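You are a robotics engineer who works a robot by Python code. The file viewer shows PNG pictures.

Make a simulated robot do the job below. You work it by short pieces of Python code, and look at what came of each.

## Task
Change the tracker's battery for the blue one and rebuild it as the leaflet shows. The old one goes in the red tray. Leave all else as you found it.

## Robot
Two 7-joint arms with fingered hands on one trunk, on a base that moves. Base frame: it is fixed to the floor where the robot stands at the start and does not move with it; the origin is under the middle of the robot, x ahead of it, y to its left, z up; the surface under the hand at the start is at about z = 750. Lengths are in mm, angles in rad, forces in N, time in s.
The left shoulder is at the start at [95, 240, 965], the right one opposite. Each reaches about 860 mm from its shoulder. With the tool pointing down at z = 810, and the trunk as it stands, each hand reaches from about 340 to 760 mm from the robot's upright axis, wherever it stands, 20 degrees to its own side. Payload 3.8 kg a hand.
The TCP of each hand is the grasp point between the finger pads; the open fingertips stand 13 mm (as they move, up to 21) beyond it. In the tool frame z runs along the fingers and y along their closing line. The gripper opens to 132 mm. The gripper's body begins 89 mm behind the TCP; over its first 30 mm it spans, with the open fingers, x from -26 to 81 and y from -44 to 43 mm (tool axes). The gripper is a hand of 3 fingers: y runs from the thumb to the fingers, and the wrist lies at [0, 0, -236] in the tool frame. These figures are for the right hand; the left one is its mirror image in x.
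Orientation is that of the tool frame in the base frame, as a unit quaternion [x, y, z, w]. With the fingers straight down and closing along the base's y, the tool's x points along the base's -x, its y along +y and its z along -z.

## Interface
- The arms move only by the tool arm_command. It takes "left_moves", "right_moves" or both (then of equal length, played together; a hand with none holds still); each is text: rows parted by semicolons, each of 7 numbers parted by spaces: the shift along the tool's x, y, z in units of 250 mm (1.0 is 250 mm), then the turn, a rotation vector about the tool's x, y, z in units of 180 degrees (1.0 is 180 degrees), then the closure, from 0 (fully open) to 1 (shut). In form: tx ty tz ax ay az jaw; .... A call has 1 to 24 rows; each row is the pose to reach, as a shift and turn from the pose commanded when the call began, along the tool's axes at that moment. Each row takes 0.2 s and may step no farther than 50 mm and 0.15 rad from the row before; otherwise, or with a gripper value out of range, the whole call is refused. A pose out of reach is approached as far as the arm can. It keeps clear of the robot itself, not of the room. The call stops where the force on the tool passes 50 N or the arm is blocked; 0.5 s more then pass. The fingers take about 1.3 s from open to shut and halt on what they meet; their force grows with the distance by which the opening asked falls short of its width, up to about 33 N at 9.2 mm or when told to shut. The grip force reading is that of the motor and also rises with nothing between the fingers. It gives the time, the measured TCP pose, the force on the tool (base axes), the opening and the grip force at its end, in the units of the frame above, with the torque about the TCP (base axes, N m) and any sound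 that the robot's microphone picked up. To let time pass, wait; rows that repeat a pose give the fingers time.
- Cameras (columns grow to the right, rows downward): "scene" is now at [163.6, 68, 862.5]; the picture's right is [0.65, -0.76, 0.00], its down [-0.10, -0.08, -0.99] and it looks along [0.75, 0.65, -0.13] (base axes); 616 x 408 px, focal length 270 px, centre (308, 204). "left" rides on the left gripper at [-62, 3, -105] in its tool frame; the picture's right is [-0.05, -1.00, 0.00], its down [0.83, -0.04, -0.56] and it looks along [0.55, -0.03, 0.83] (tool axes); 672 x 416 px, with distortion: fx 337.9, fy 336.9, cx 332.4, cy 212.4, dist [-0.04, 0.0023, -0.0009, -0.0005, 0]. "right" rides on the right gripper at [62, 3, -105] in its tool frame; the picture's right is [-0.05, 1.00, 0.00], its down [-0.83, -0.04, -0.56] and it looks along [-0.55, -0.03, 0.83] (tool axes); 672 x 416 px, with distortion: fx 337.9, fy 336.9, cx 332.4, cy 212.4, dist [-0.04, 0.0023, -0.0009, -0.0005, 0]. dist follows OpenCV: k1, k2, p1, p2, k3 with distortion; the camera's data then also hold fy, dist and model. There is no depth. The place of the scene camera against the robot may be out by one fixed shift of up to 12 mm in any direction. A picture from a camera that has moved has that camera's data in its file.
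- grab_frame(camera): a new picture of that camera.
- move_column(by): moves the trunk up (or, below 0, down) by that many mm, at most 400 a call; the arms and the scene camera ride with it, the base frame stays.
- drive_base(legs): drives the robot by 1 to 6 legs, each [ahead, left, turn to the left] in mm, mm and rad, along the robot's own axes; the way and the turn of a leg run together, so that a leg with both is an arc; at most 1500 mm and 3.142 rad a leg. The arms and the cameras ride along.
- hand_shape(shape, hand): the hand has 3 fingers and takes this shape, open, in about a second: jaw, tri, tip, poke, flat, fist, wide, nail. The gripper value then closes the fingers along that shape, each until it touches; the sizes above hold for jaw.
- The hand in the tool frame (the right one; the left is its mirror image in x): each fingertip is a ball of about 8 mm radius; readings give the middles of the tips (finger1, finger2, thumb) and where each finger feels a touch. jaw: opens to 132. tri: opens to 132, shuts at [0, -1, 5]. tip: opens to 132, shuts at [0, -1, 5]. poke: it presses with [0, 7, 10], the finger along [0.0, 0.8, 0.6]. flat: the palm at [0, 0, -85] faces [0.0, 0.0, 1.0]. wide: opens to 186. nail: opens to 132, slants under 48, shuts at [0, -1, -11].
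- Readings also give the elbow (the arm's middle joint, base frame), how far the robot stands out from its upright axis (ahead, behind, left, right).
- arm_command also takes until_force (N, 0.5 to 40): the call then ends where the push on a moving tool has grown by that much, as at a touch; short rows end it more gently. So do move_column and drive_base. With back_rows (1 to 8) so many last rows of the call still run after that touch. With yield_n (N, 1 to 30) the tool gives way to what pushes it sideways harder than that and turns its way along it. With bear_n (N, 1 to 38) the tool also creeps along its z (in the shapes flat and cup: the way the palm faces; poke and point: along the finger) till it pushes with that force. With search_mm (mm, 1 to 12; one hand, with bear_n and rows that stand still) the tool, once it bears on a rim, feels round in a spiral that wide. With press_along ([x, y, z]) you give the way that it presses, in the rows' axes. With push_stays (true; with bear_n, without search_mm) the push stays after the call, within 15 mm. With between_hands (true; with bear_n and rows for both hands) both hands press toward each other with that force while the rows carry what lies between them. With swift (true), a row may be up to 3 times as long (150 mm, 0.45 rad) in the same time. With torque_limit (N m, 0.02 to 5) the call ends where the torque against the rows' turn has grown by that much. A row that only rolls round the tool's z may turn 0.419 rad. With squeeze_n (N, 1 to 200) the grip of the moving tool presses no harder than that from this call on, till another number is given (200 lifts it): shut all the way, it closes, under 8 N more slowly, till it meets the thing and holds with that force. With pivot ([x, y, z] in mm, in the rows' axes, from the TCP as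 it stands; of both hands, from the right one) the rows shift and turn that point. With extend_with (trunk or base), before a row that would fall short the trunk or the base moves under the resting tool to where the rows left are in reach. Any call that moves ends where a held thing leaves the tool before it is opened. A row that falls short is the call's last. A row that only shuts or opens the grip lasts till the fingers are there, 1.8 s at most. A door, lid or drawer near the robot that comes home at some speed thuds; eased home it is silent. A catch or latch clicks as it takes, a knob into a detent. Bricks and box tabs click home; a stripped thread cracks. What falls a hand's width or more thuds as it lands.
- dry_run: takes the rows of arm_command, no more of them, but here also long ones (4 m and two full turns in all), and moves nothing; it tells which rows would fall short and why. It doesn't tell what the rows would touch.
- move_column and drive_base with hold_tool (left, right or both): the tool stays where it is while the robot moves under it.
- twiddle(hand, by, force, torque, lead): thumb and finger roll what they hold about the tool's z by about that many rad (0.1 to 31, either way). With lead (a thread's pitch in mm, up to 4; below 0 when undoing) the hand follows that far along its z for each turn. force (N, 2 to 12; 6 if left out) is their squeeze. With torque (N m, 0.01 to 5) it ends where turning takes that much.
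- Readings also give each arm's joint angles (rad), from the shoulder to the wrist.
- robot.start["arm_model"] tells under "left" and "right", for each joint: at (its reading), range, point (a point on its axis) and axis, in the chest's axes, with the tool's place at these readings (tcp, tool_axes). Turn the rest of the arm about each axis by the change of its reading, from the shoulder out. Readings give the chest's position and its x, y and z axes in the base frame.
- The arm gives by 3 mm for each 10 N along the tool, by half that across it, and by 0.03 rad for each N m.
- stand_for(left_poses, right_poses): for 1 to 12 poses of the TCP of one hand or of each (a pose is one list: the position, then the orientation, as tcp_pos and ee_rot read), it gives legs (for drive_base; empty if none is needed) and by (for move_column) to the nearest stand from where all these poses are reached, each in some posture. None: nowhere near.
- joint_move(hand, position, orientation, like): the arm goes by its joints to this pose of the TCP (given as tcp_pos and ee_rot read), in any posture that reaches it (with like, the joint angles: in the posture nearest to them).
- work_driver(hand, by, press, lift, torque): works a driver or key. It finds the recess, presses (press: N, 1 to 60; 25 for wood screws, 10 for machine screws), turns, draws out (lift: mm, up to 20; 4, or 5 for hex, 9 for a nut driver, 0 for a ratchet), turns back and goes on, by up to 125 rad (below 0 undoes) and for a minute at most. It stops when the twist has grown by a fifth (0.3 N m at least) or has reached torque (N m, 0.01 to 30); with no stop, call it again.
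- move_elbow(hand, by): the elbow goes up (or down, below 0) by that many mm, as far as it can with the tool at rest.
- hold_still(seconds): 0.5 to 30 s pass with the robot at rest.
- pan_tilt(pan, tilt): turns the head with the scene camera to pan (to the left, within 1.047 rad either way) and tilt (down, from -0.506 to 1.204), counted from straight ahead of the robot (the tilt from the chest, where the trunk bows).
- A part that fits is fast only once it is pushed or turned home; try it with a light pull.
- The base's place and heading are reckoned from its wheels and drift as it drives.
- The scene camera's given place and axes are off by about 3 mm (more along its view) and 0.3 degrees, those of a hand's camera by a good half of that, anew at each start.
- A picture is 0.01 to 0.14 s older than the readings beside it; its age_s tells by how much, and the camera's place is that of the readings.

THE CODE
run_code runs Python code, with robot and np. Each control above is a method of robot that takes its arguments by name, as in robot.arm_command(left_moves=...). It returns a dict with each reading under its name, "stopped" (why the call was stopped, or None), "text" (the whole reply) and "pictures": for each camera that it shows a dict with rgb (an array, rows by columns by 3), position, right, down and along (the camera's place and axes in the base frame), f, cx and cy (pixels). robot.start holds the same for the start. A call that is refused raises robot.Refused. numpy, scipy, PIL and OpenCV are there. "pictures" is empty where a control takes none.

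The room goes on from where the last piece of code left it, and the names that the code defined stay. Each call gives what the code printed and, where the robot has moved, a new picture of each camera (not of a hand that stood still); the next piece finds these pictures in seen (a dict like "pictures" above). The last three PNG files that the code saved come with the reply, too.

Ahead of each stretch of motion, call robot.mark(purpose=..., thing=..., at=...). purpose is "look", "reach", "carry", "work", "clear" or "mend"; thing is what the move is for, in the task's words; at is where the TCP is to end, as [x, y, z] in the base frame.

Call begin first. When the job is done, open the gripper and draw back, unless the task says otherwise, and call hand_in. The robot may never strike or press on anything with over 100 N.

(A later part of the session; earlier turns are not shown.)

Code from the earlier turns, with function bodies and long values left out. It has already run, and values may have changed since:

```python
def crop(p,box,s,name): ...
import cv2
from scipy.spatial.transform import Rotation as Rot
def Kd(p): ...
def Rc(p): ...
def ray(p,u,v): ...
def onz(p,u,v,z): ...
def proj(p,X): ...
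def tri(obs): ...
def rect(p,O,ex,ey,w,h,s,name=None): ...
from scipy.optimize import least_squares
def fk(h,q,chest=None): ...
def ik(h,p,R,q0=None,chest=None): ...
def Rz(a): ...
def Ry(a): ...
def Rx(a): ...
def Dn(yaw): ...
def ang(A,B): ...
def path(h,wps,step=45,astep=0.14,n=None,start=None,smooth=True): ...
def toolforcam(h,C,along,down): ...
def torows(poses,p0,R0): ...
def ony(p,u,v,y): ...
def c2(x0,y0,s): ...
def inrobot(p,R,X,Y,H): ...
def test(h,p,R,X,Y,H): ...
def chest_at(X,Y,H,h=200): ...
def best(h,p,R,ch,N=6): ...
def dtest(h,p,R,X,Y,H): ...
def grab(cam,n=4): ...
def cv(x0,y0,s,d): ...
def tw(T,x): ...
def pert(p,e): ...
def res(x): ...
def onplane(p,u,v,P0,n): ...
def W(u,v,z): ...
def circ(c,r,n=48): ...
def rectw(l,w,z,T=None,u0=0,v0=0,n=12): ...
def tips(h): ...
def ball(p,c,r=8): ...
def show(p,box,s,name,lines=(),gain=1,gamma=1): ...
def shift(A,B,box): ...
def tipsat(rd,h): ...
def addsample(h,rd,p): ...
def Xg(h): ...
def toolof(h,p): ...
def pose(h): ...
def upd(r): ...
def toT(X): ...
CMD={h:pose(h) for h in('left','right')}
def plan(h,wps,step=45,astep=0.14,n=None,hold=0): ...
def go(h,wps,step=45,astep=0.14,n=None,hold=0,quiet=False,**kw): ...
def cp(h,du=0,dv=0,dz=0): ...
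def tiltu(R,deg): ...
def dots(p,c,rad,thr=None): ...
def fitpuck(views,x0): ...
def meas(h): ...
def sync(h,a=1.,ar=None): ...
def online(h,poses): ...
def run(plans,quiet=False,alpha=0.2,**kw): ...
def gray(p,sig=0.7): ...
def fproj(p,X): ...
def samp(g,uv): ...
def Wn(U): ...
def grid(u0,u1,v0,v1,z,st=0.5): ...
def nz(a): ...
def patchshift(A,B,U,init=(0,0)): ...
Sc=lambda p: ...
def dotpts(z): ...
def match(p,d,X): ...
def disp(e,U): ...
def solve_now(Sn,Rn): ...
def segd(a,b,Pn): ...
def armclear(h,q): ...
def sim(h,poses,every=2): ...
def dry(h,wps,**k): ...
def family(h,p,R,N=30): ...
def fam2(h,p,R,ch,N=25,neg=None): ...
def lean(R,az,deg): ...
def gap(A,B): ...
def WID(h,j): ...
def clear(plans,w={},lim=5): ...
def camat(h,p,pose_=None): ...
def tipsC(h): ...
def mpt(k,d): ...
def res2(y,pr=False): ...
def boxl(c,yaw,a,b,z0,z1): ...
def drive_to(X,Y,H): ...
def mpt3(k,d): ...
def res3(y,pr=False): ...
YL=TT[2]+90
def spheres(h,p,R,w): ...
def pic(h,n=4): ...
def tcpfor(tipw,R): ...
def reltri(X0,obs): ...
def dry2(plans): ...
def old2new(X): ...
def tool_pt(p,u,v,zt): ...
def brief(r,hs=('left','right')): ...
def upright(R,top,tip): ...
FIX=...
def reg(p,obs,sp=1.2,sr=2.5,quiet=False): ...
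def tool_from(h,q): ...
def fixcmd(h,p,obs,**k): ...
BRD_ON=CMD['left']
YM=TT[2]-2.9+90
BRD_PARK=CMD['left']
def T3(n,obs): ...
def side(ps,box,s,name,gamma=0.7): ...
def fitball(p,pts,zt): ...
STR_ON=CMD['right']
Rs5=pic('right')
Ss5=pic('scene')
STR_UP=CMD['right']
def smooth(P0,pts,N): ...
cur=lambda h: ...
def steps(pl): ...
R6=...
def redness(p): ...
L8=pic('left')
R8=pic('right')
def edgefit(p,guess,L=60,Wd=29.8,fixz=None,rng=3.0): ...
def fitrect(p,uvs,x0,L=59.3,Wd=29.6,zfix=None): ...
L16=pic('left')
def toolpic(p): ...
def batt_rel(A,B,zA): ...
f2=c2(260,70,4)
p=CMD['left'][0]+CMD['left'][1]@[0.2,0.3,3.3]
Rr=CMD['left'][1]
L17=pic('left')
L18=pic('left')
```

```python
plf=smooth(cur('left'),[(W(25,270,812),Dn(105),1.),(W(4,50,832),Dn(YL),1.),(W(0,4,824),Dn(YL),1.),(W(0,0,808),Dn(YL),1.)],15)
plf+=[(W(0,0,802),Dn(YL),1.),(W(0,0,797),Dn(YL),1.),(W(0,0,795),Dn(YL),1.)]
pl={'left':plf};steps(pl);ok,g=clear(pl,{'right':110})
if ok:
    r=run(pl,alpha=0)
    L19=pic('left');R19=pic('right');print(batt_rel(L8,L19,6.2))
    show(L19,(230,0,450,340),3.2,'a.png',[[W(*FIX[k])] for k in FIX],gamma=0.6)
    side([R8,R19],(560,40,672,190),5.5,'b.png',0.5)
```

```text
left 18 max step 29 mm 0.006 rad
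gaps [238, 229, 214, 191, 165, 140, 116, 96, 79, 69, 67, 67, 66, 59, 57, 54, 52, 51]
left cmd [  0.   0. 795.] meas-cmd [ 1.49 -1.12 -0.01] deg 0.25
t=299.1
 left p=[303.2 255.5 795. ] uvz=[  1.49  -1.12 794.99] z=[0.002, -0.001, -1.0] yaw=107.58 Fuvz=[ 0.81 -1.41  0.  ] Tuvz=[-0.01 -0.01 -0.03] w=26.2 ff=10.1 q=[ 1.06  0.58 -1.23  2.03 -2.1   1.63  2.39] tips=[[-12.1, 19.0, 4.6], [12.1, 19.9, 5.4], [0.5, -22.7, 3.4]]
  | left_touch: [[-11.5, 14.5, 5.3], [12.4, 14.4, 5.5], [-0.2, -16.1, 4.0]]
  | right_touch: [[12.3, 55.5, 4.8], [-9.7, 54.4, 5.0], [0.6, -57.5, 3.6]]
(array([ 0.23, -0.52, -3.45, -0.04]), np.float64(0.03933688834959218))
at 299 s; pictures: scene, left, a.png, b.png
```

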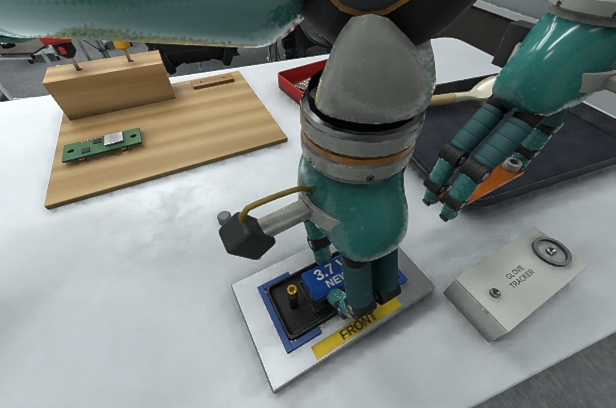

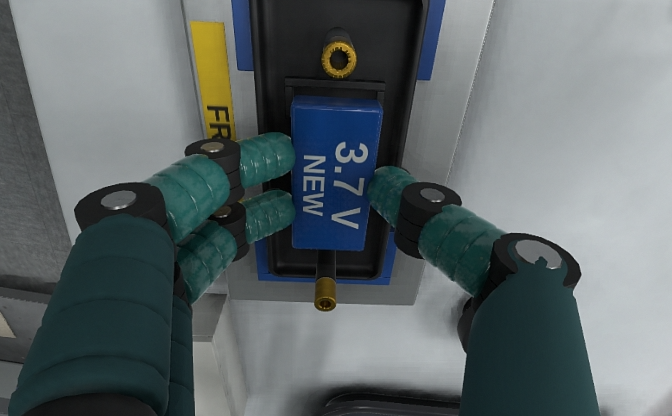

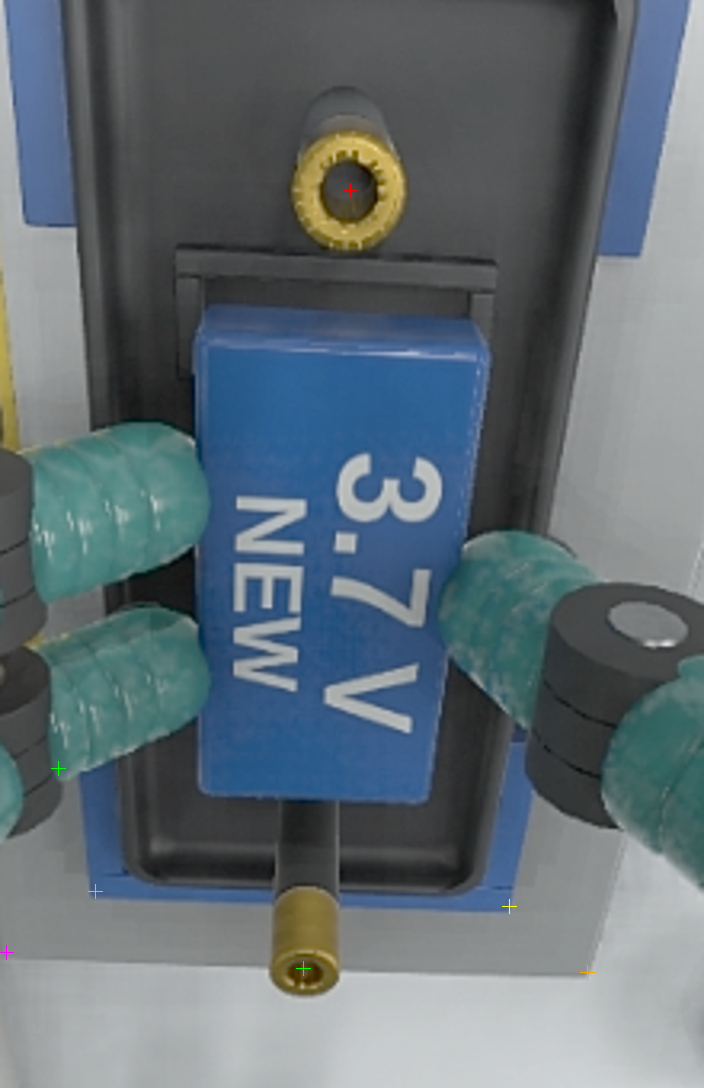

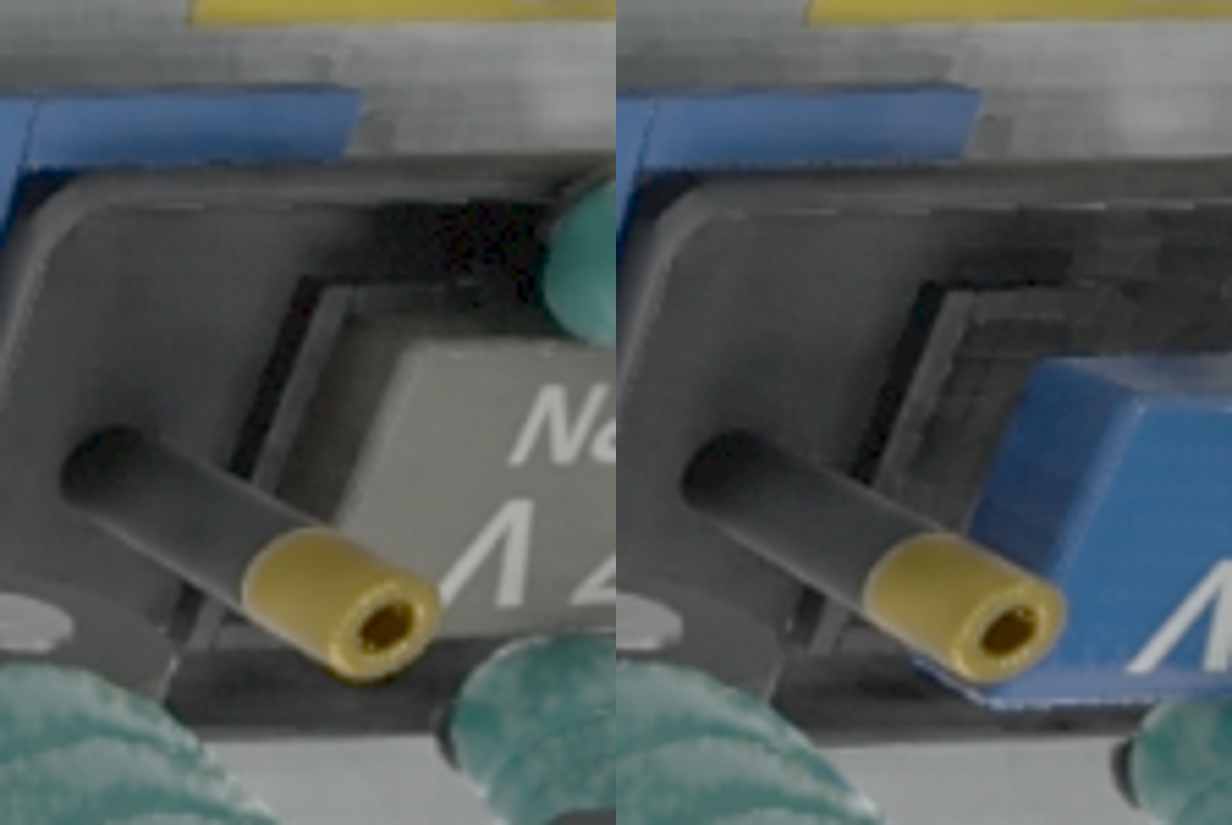

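```python
fb=c2(230,0,3.2)
L19q=fixcmd('left',L19,{'blFR':fb(90,897),'blBR':fb(513,911),'plBR':fb(592,976),'lbFL':(190.6,20.7),'lbBL':(225.0,21.8),'poL':fb(349,190),'poR':fb(305,971)})
zt=toT(CMD['left'][0])[2]-3.2
for nm,uv,z in(('wall oF',(177,258),771.7),('wall oB',(497,268),771.7),('wall iF',(201,281),771.7),('wall iB',(472,293),771.7),('poL',(349,190),806.2),('poR',(305,971),806.2)): print(nm,toT(onz(L19q,*fb(*uv),z)))
B=np.array([toT(onz(L19q,*fb(*uv),zt)) for uv in((195,338),(490,351),(429,803),(200,795))]);print(B,B.mean(0))
show(L19q,(270,60,400,140),9,'a.png',[rectw(60,30,771.7,u0=B.mean(0)[0],v0=B.mean(0)[1]),rectw(60,30,zt,u0=B.mean(0)[0],v0=B.mean(0)[1]),rectw(60,30,zt-12,u0=B.mean(0)[0],v0=B.mean(0)[1])],gamma=0.5)
```

```text
reg [-0.09  0.19  0.58  4.35  0.87  4.13] cam shift uvz [ 0.48 -0.06 -0.38] max px 1.71
left true uvz [  0.02   0.05 794.35] was [  0.   0. 795.] rot deg [ 0.16  0.26 -0.17]
wall oF [-32.67 -18.37 771.7 ]
wall oB [-33.39  18.03 771.7 ]
wall iF [-30.25 -15.68 771.7 ]
wall iB [-30.46  15.51 771.7 ]
poL [-46.21  -0.37 806.2 ]
poR [ 45.73  -0.39 806.2 ]
[[-29.32 -14.45 791.15]
 [-29.48  15.17 791.15]
 [ 29.8   15.02 791.15]
 [ 29.83 -14.83 791.15]] [  0.21   0.23 791.15]
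at 299 s; pictures: a.png
```

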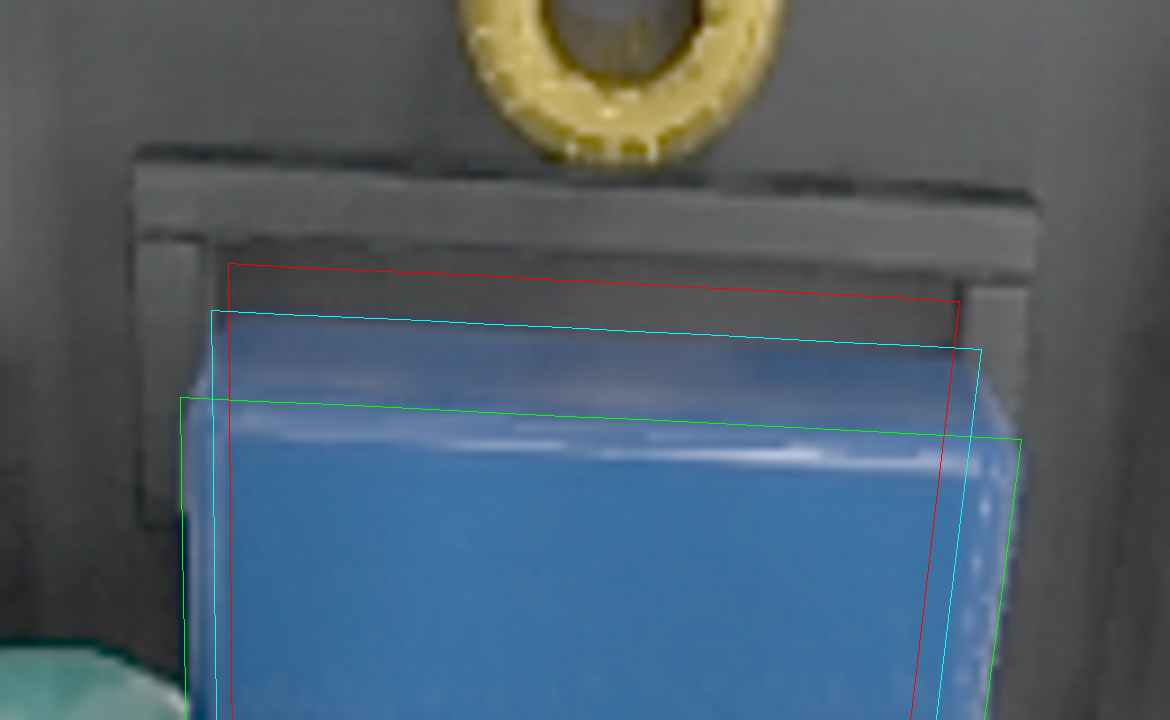

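```python
Rr=Rz(0.2)@CMD['left'][1]
robot.mark(purpose='carry',thing='blue battery',at=cp('left',-0.3,-0.35,-10).tolist())
r=go('left',[(cp('left',-0.4,-0.35,-2),Rr,1.0),(cp('left',-0.4,-0.35,-12),Rr,1.0)],step=1.5,until_force=3,alpha=0)
L20=pic('left');R20=pic('right');print(batt_rel(L8,L20,6.2))
side([L8,L20],(260,50,420,270),4,'a.png',0.5)
side([R8,R20],(560,40,672,190),5.5,'b.png',0.5)
```

```text
left cmd [ -0.38  -0.3  785.71] meas-cmd [-0.22 -1.6   0.  ] deg 0.35
t=301.5
 left p=[301.9 257.3 785.7] uvz=[ -0.6   -1.9  785.71] z=[-0.0, 0.0, -1.0] yaw=108.03 Fuvz=[0.69 0.83 2.1 ] Tuvz=[-0.    0.05  0.  ] w=26.2 ff=10.1 q=[ 1.05  0.58 -1.25  2.01 -2.11  1.61  2.4 ] tips=[[-12.1, 19.0, 4.6], [12.1, 19.9, 5.4], [-0.3, -21.8, 3.2]]
  | left_touch: [[-11.8, 14.6, 5.7], [11.4, 14.2, 4.9], [0.0, -16.4, 4.0]]
  | right_touch: [[10.9, 54.4, 5.6], [-10.1, 55.0, 5.1], [0.0, -56.7, 3.0]]
  STOPPED: stopped in row 9 (left hand): the force on the tool changed by as much as was asked; the commanded pose now li
(array([ 1.89, -0.7 , -0.82,  0.28]), np.float64(0.05026313974451472))
at 302 s; pictures: scene, left, a.png, b.png
```

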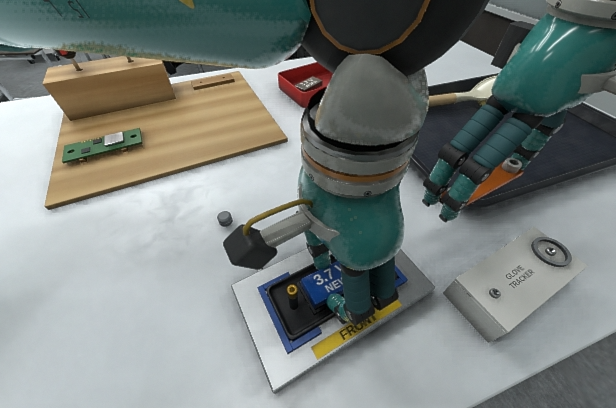

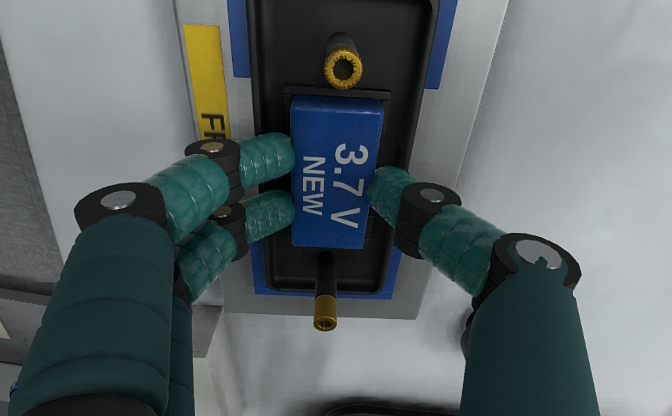

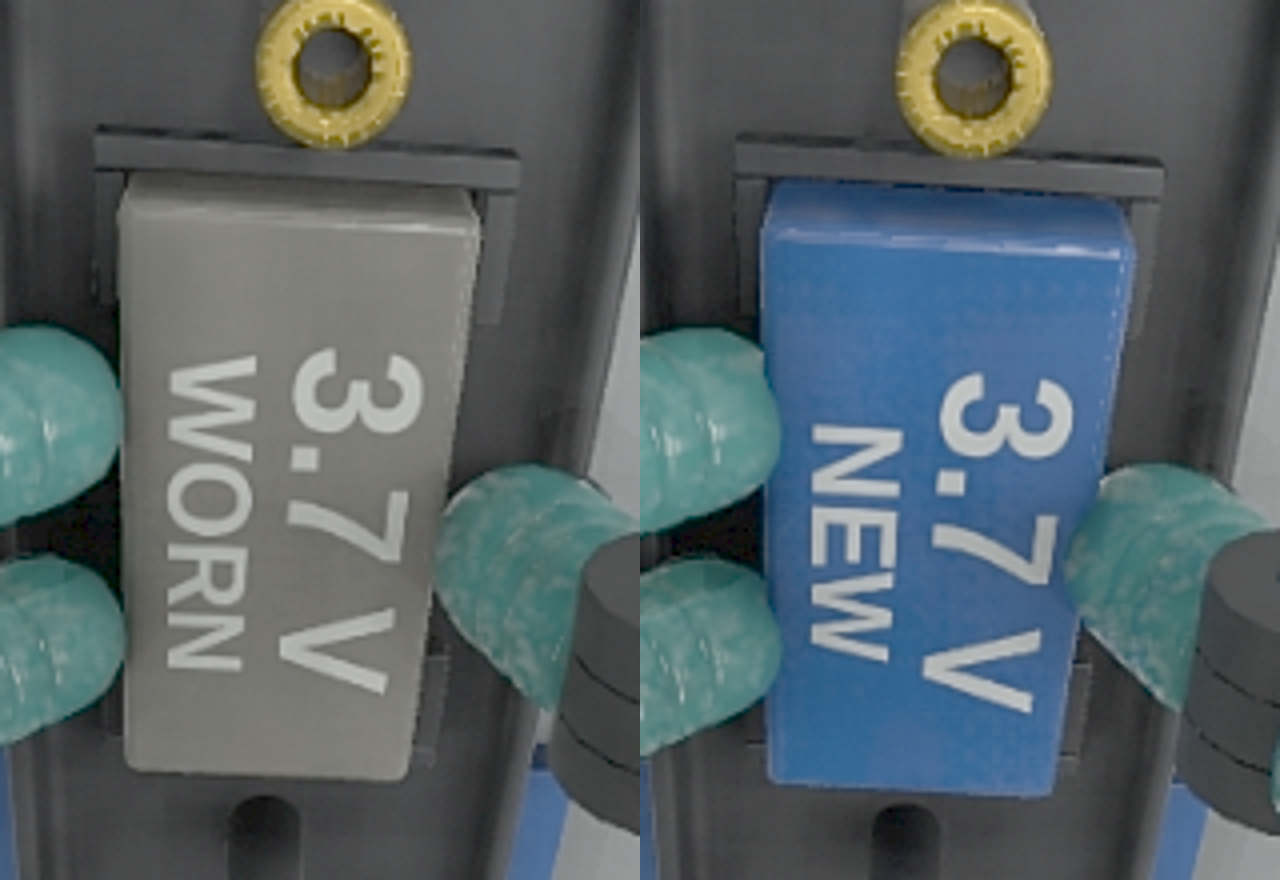

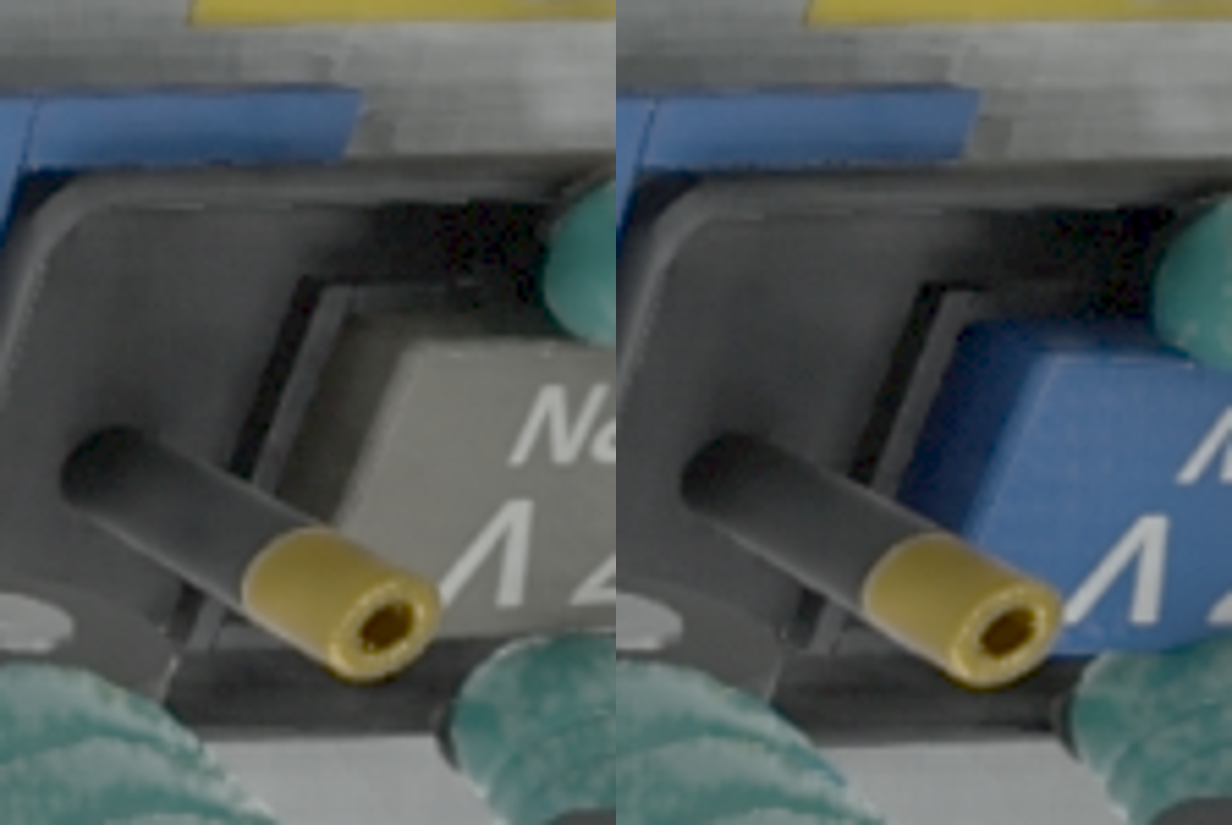

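```python
def batt6(A,B,zA):
    tA,RA=A['tool'];tB,RB=B['tool']
    px=np.array([(u,v) for u in np.arange(297,376,1.) for v in np.arange(100,252,1.) if (v<130 or (300<u<362)) and u<380-(v-110)*0.12 and v>112 and (v<240)])
    X=np.array([tool_pt(A,u,v,zA) for u,v in px]);a=nz(samp(cv2.GaussianBlur(A['rgb'][...,0].astype(float),(0,0),1),px));gb=cv2.GaussianBlur(B['rgb'][...,0].astype(float),(0,0),1)
    c=np.array([0,0,zA])
    def f(x):
        Y=Rot.from_rotvec(np.radians(x[3:])).apply(X-c)+c+x[:3];return nz(samp(gb,proj(B,tB+Y@RB.T)))-a
    s=least_squares(f,[0.01]*6,x_scale=1);return s.x,np.mean(s.fun**2)
print(batt6(L19,L20,3.2))
show(L20,(275,75,400,135),10,'a.png',gamma=0.5);show(L20,(275,205,400,275),10,'b.png',gamma=0.45)
show(L20,(230,0,450,340),3.2,'c.png',[[W(*FIX[k])] for k in FIX],gamma=0.6)
```

```text
(array([ 0.05,  0.11, -0.32,  0.29, -3.1 ,  0.23]), np.float64(0.015975294731096865))
at 302 s; pictures: a.png, b.png, c.png
```

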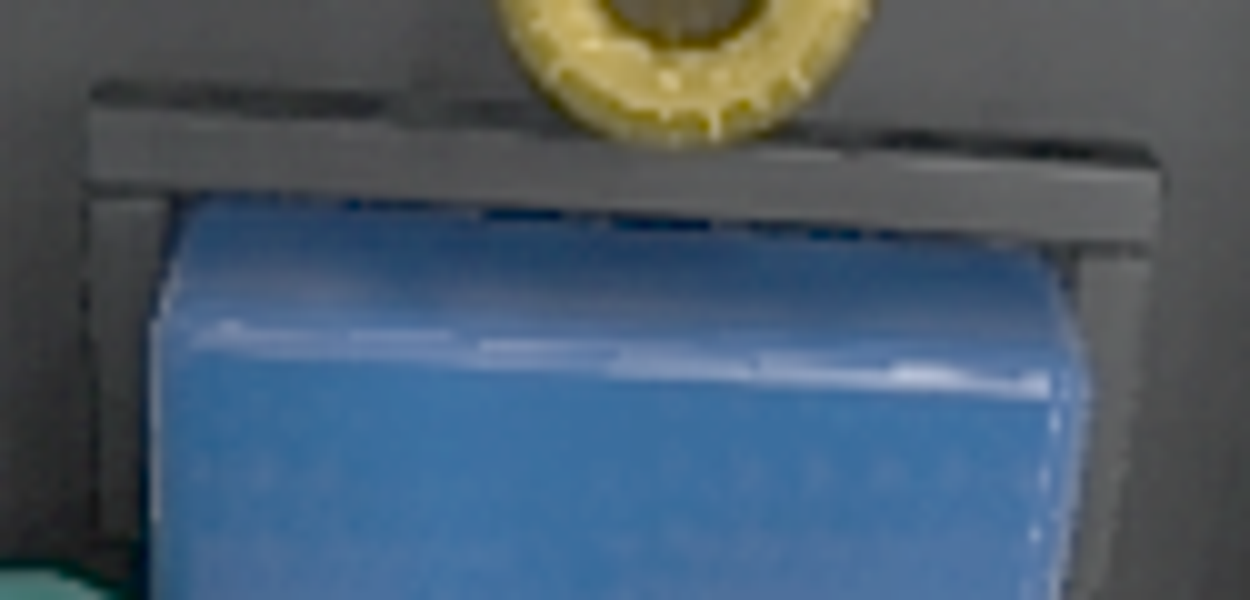

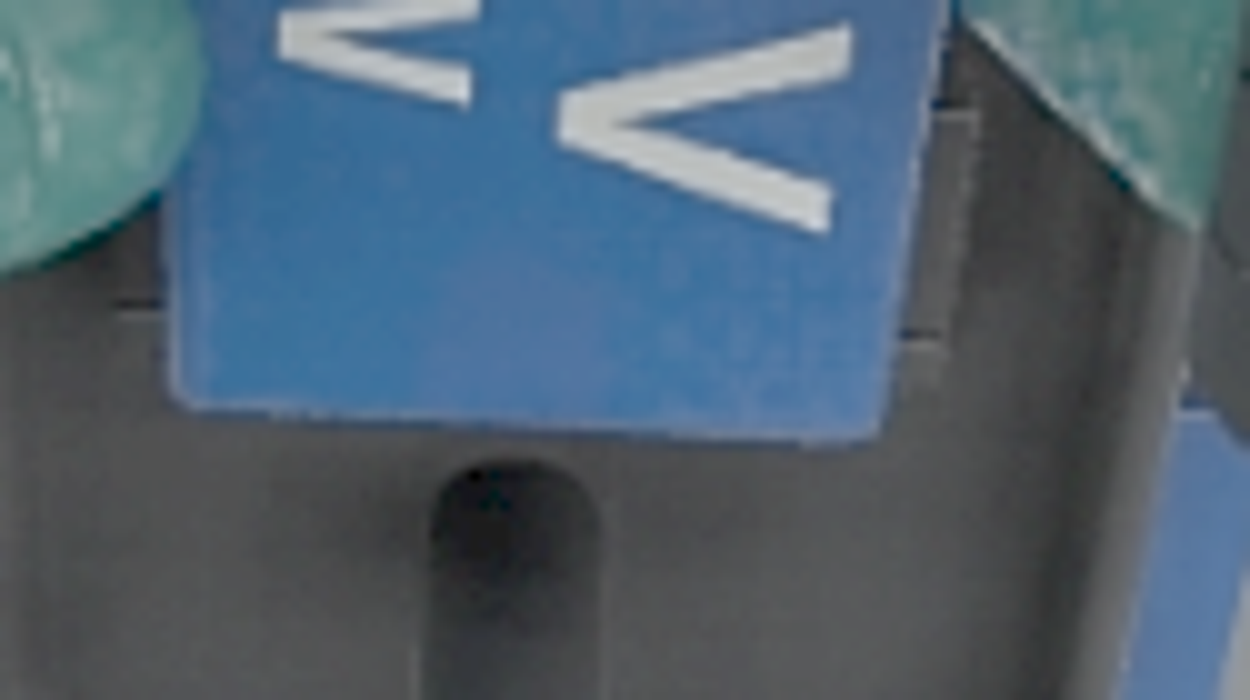

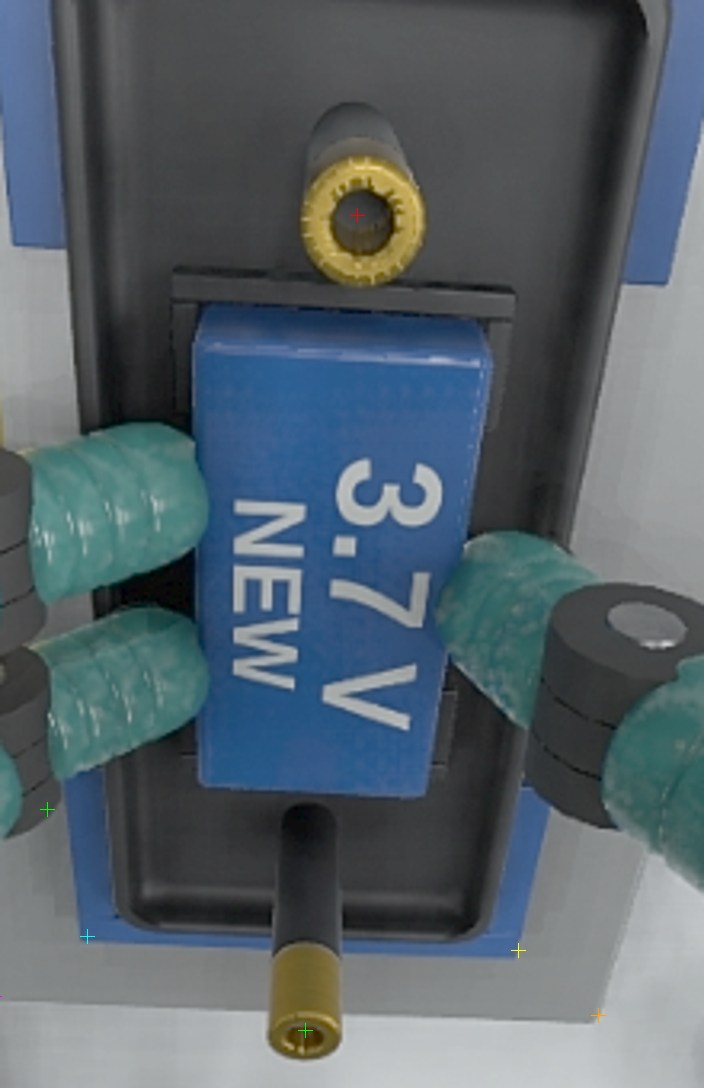

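```python
Rr=CMD['left'][1]
r=go('left',[(cp('left',1.0,0.1,0.5),Rr,1.0)],n=2,alpha=0,quiet=True)
r=go('left',[(cp('left',0,0,-3),Rr,1.0)],step=1,until_force=3,alpha=0)
L21=pic('left');R21=pic('right');print(batt6(L19,L21,3.2))
side([L20,L21],(260,50,420,270),4,'a.png',0.5)
side([R20,R21],(560,40,672,190),5.5,'b.png',0.5)
```

```text
left cmd [  0.62  -0.2  784.68] meas-cmd [0.41 0.55 0.  ] deg 0.51
t=303.8
 left p=[304.5 256.4 784.7] uvz=[  1.03   0.35 784.68] z=[0.002, 0.001, -1.0] yaw=108.11 Fuvz=[-0.85 -0.36 -0.6 ] Tuvz=[0.   0.01 0.02] w=26.9 ff=9.7 q=[ 1.05  0.58 -1.25  2.01 -2.11  1.61  2.4 ] tips=[[-12.1, 19.0, 4.6], [12.0, 21.3, 5.6], [-0.3, -22.0, 3.4]]
  | left_touch: [[-11.3, 14.7, 4.8], [12.4, 15.4, 5.0], [0.2, -16.2, 3.9]]
  | right_touch: [[12.2, 54.6, 5.4], [-10.3, 55.0, 5.0], [0.0, -56.7, 2.2]]
  STOPPED: stopped in row 3 (left hand): the force on the tool changed by as much as was asked; the commanded pose now li
(array([-0.03,  1.03, -0.28,  1.21, -0.46,  0.08]), np.float64(0.0065215885373434415))
at 304 s; pictures: scene, a.png, b.png
```

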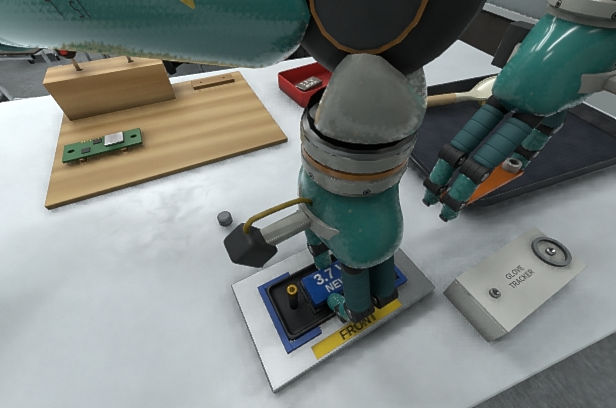

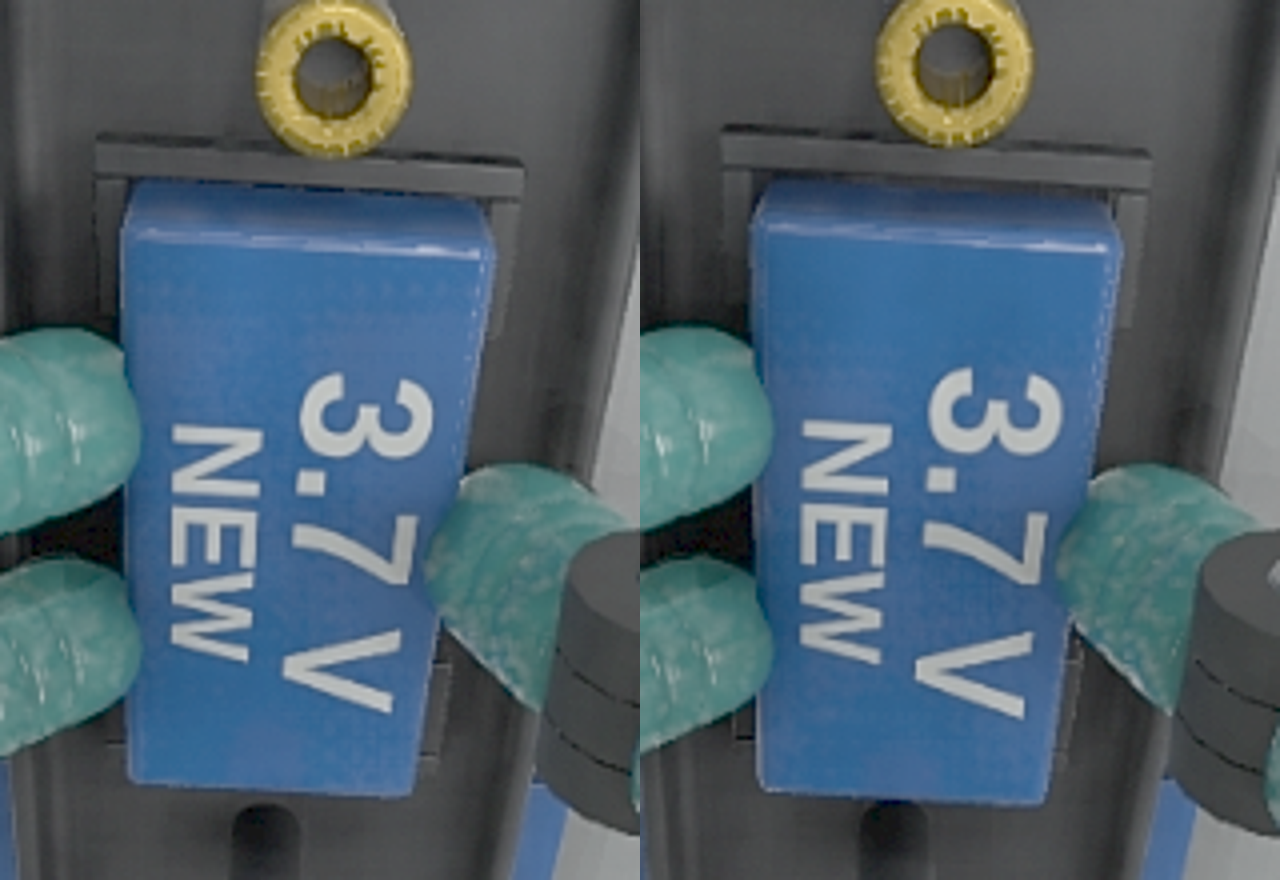

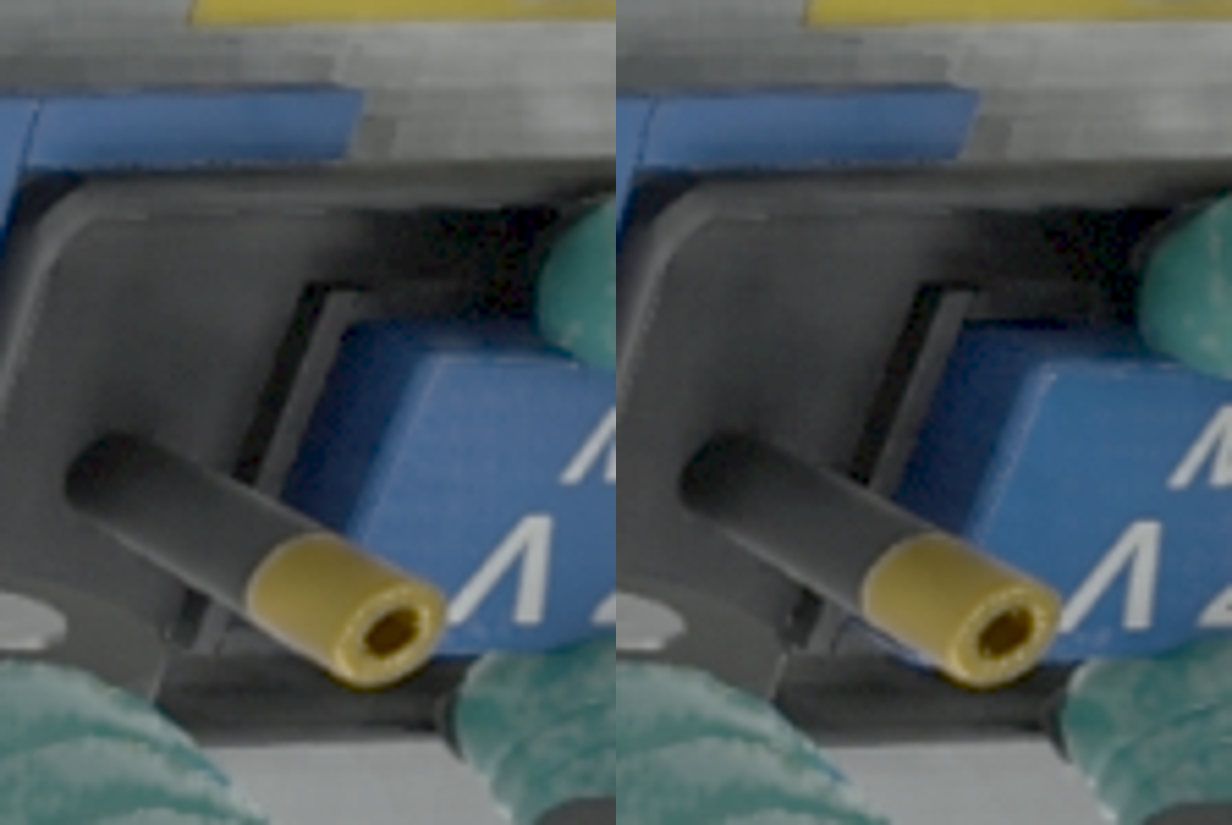

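```python
Rr=CMD['left'][1]
robot.mark(purpose='clear',thing='blue battery',at=cp('left',0,0,14).tolist())
r=run({'left':[(cp('left',0,0,0.3),Rr,0.755),(cp('left',0,0,3),Rr,0.755),(cp('left',0,0,8),Rr,0.72),(cp('left',0,0,16),Rr,0.68)]})
L22=pic('left');R22=pic('right')
show(L22,(230,0,450,300),3.5,'a.png',[],gamma=0.6)
side([R6,R22],(560,40,672,190),5.5,'b.png',0.5)
```

```text
left cmd [  0.62  -0.2  800.68] meas-cmd [0.03 0.91 0.47] deg 0.57
t=305.4
 left p=[304.7 256.9 801.2] uvz=[  0.64   0.72 801.15] z=[0.004, -0.0, -1.0] yaw=108.07 Fuvz=[-1.99  0.01 -0.1 ] Tuvz=[ 0.01 -0.01 -0.02] w=42.7 ff=0.2 q=[ 1.07  0.59 -1.23  2.04 -2.08  1.63  2.41] tips=[[-11.8, 29.3, 4.3], [12.8, 28.6, 5.0], [0.1, -29.5, 3.5]]
  | right_touch: [[11.5, 55.6, 5.4], [-9.9, 55.4, 5.1], [0.1, -56.1, 3.2]]
at 305 s; pictures: scene, left, a.png, b.png
```

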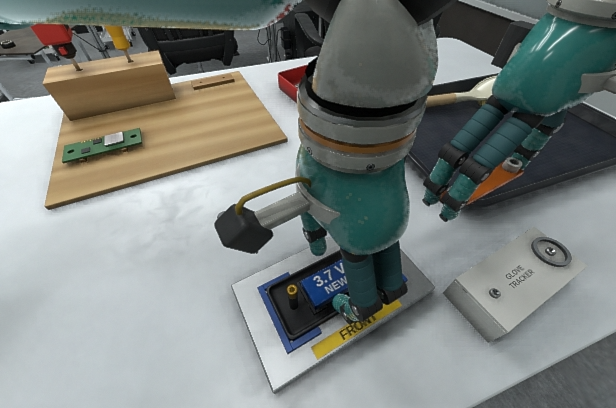

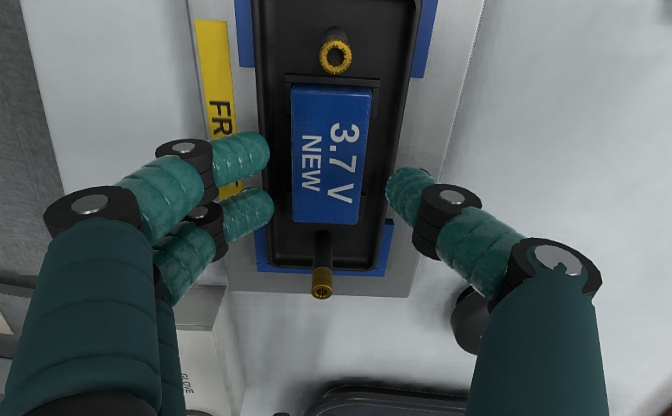

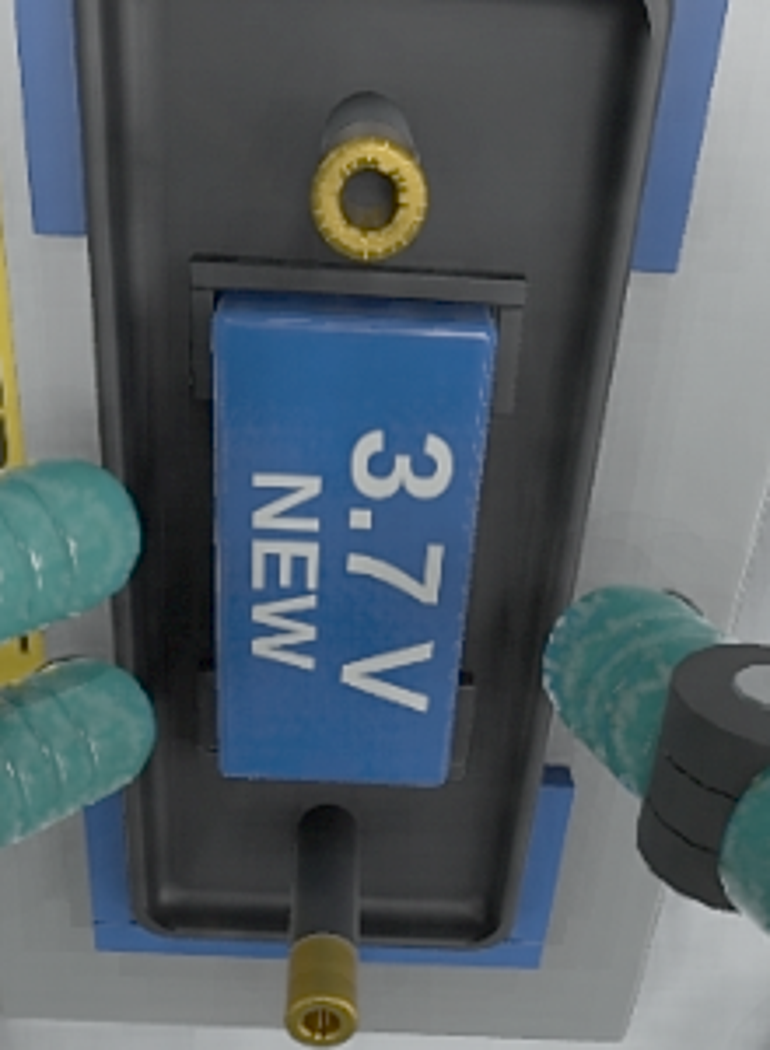

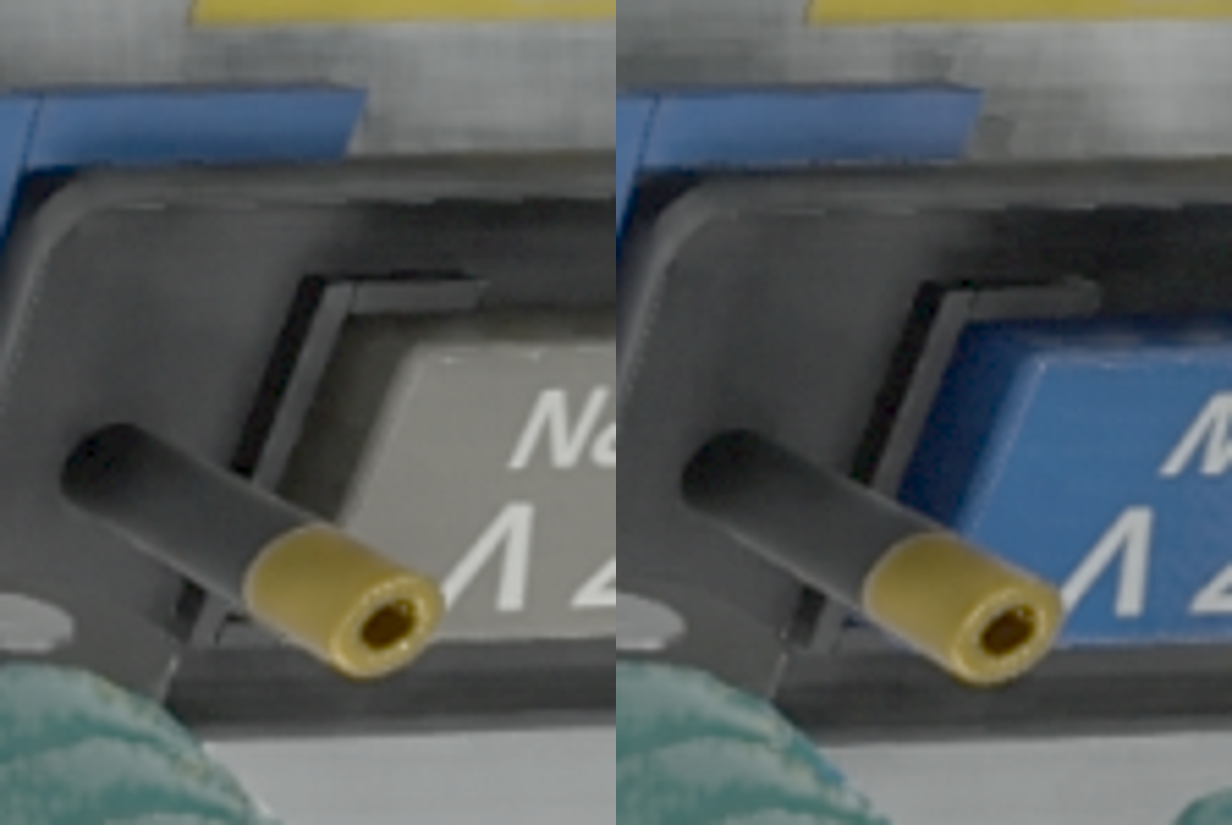

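```python
def pshift(A,B,box,ch=None,mask=None):
    x0,y0,x1,y1=box;px=np.array([(u,v) for u in np.arange(x0,x1,1.) for v in np.arange(y0,y1,1.)])
    if mask is not None: px=px[mask(px[:,0],px[:,1])]
    g=lambda p:cv2.GaussianBlur(p['rgb'].astype(float).mean(2) if ch is None else p['rgb'].astype(float)@np.array(ch,float),(0,0),0.8)
    a=nz(samp(g(A),px));gb=g(B)
    s=least_squares(lambda d:nz(samp(gb,px+d))-a,[0.01,0.01]);return s.x.round(2),round(np.mean(s.fun**2),3)
print(pshift(Rs5,R22,(188,178,228,215),ch=(1,0,-1)),pshift(Rs5,R22,(440,165,480,200),ch=(1,0,-1)))
side([Rs5,R22],(150,130,520,240),3.3,'a.png')
print(toT(BRD_PARK[0]),toT(BRD_ON[0]),YM)
Rl=CMD['left'][1]
plf=smooth(cur('left'),[(cp('left',0,0,28),Rl,0.62),(W(-8,45,848),Rl,0.6),(BRD_PARK[0]+[-25,-10,70],BRD_PARK[1],0.56),(BRD_PARK[0]+[0,0,30],BRD_PARK[1],0.56)],19)
Rr=STR_UP[1]
pr=[cur('right')]*5+smooth(cur('right'),[(W(20,0,837),Rr,1.),(STR_UP[0]+[0,0,12],Rr,1.)],12)+[(STR_UP[0]+[0,0,z],Rr,1.) for z in (8,4,1.5,0.5)]
pl={'left':plf,'right':pr};steps(pl);ok,g=clear(pl,{'right':110});sim('left',plf,4);print(dry2(pl))
```

```text
(array([-0.51, -0.34]), np.float64(0.014)) (array([-0.09, -0.76]), np.float64(0.036))
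[-193.9   388.9   773.96] [  0.     0.12 803.  ] 104.88153486753646
left 19 max step 35 mm 0.005 rad
right 21 max step 20 mm 0.000 rad
gaps [54, 60, 71, 76, 85, 101, 117, 130, 145, 164, 184, 207, 231, 256, 282, 296, 305, 311, 313, 313, 313]
0 [  1.  -0. 804.] e0.0 [ 1.08  0.58 -1.23  2.04 -2.07  1.64  2.41] elbow [ 432.  526. 1034.] leaflet 137
4 [-15.  56. 848.] e0.0 [ 1.11  0.76 -1.12  2.1  -1.94  1.66  2.31] elbow [ 450.  570. 1069.] leaflet 126
8 [-84. 176. 846.] e0.0 [ 0.98  1.13 -1.03  2.1  -1.86  1.5   1.94] elbow [ 440.  688. 1112.] leaflet 120
12 [-153.  295.  845.] e0.0 [ 0.88  1.38 -0.97  1.89 -1.73  1.34  1.49] elbow [ 411.  754. 1153.] leaflet 151
16 [-193.  381.  816.] e0.0 [ 0.83  1.38 -0.97  1.58 -1.67  1.26  1.15] elbow [ 407.  759. 1146.] leaflet 145
18 [-194.  389.  804.] e0.0 [ 0.83  1.35 -0.98  1.53 -1.67  1.24  1.12] elbow [ 409.  754. 1139.] leaflet 139
['every row is in reach']
True
at 305 s; pictures: scene, a.png
```

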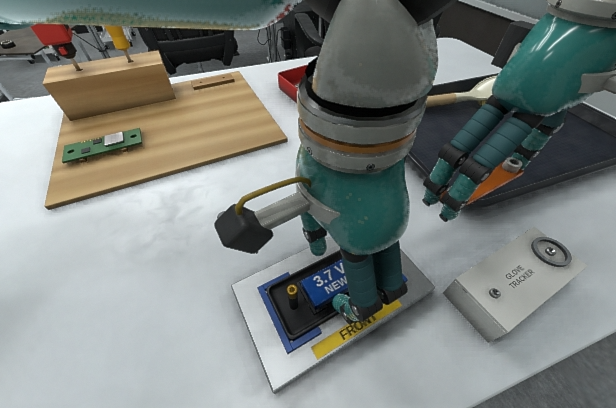

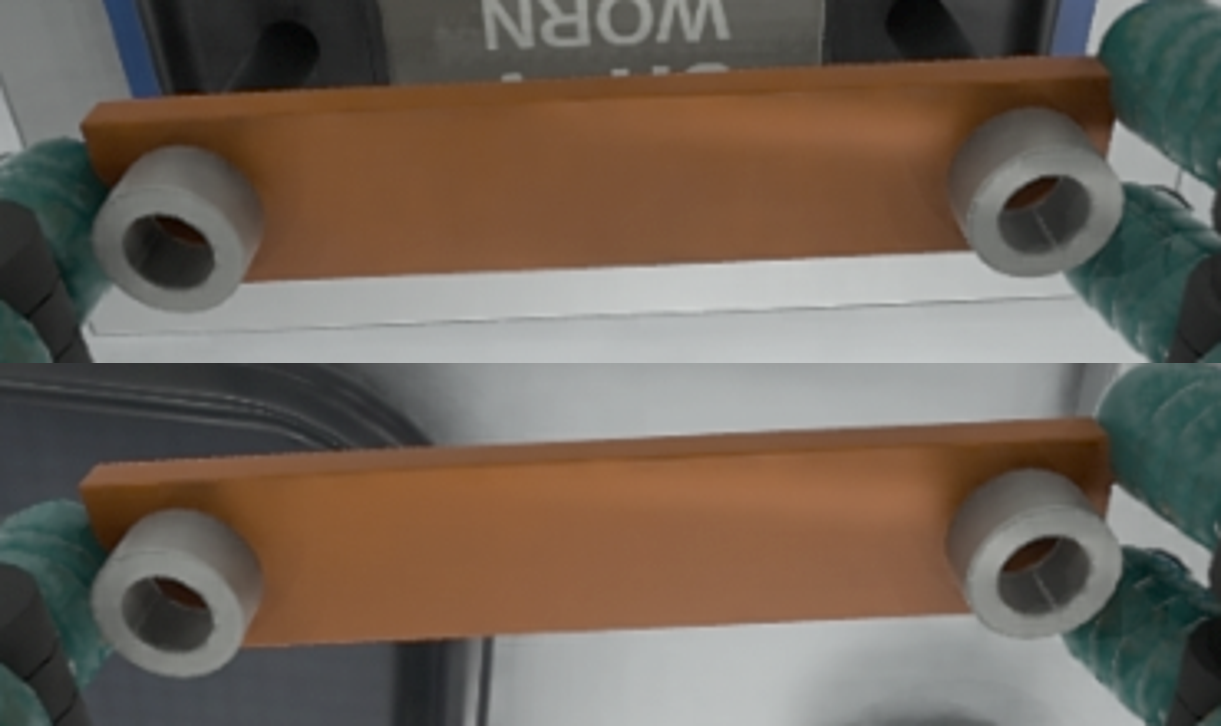

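```python
if ok:
    robot.mark(purpose='carry',thing='orange strap with spacers',at=STR_ON[0].tolist())
    r=run(pl,alpha=0)
    R23=pic('right');S23=pic('scene');L23=pic('left')
    side([Rs5,R23],(150,40,520,240),2.8,'a.png',0.55)
    side([Ss5,S23],(255,215,415,325),6,'b.png',0.7)
```

```text
left cmd [-193.9   388.9   803.96] meas-cmd [-1.18 -0.77  0.47] deg 0.34
right cmd [  0.03  -0.09 818.29] meas-cmd [-0.38  0.37  0.65] deg 0.56
t=309.9
 left p=[613.9 561.6 804.4] uvz=[-195.07  388.13  804.43] z=[0.003, 0.0, -1.0] yaw=105.40 Fuvz=[-0.19  0.06 -0.4 ] Tuvz=[-0.02  0.01  0.01] w=57.6 ff=0.1 q=[ 0.81  1.35 -0.96  1.53 -1.68  1.25  1.12] tips=[[-12.4, 35.7, 4.9], [11.6, 37.1, 5.0], [0.8, -38.0, 4.3]]
 right p=[304.  257.7 818.9] uvz=[ -0.35   0.28 818.93] z=[-0.01, -0.003, -1.0] yaw=18.07 Fuvz=[ 0.2  -0.69 -0.2 ] Tuvz=[-0.01  0.03  0.03] w=105.7 ff=9.9 q=[ 1.56  0.39 -1.6   1.84  1.37 -1.27 -0.59] tips=[[12.1, 60.6, 5.2], [-11.8, 60.2, 4.9], [-0.2, -62.9, 3.9]]
  | right_touch: [[12.0, 54.8, 4.9], [-9.7, 54.7, 5.2], [-0.2, -56.9, 3.2]]
at 310 s; pictures: scene, right, left, a.png, b.png
```

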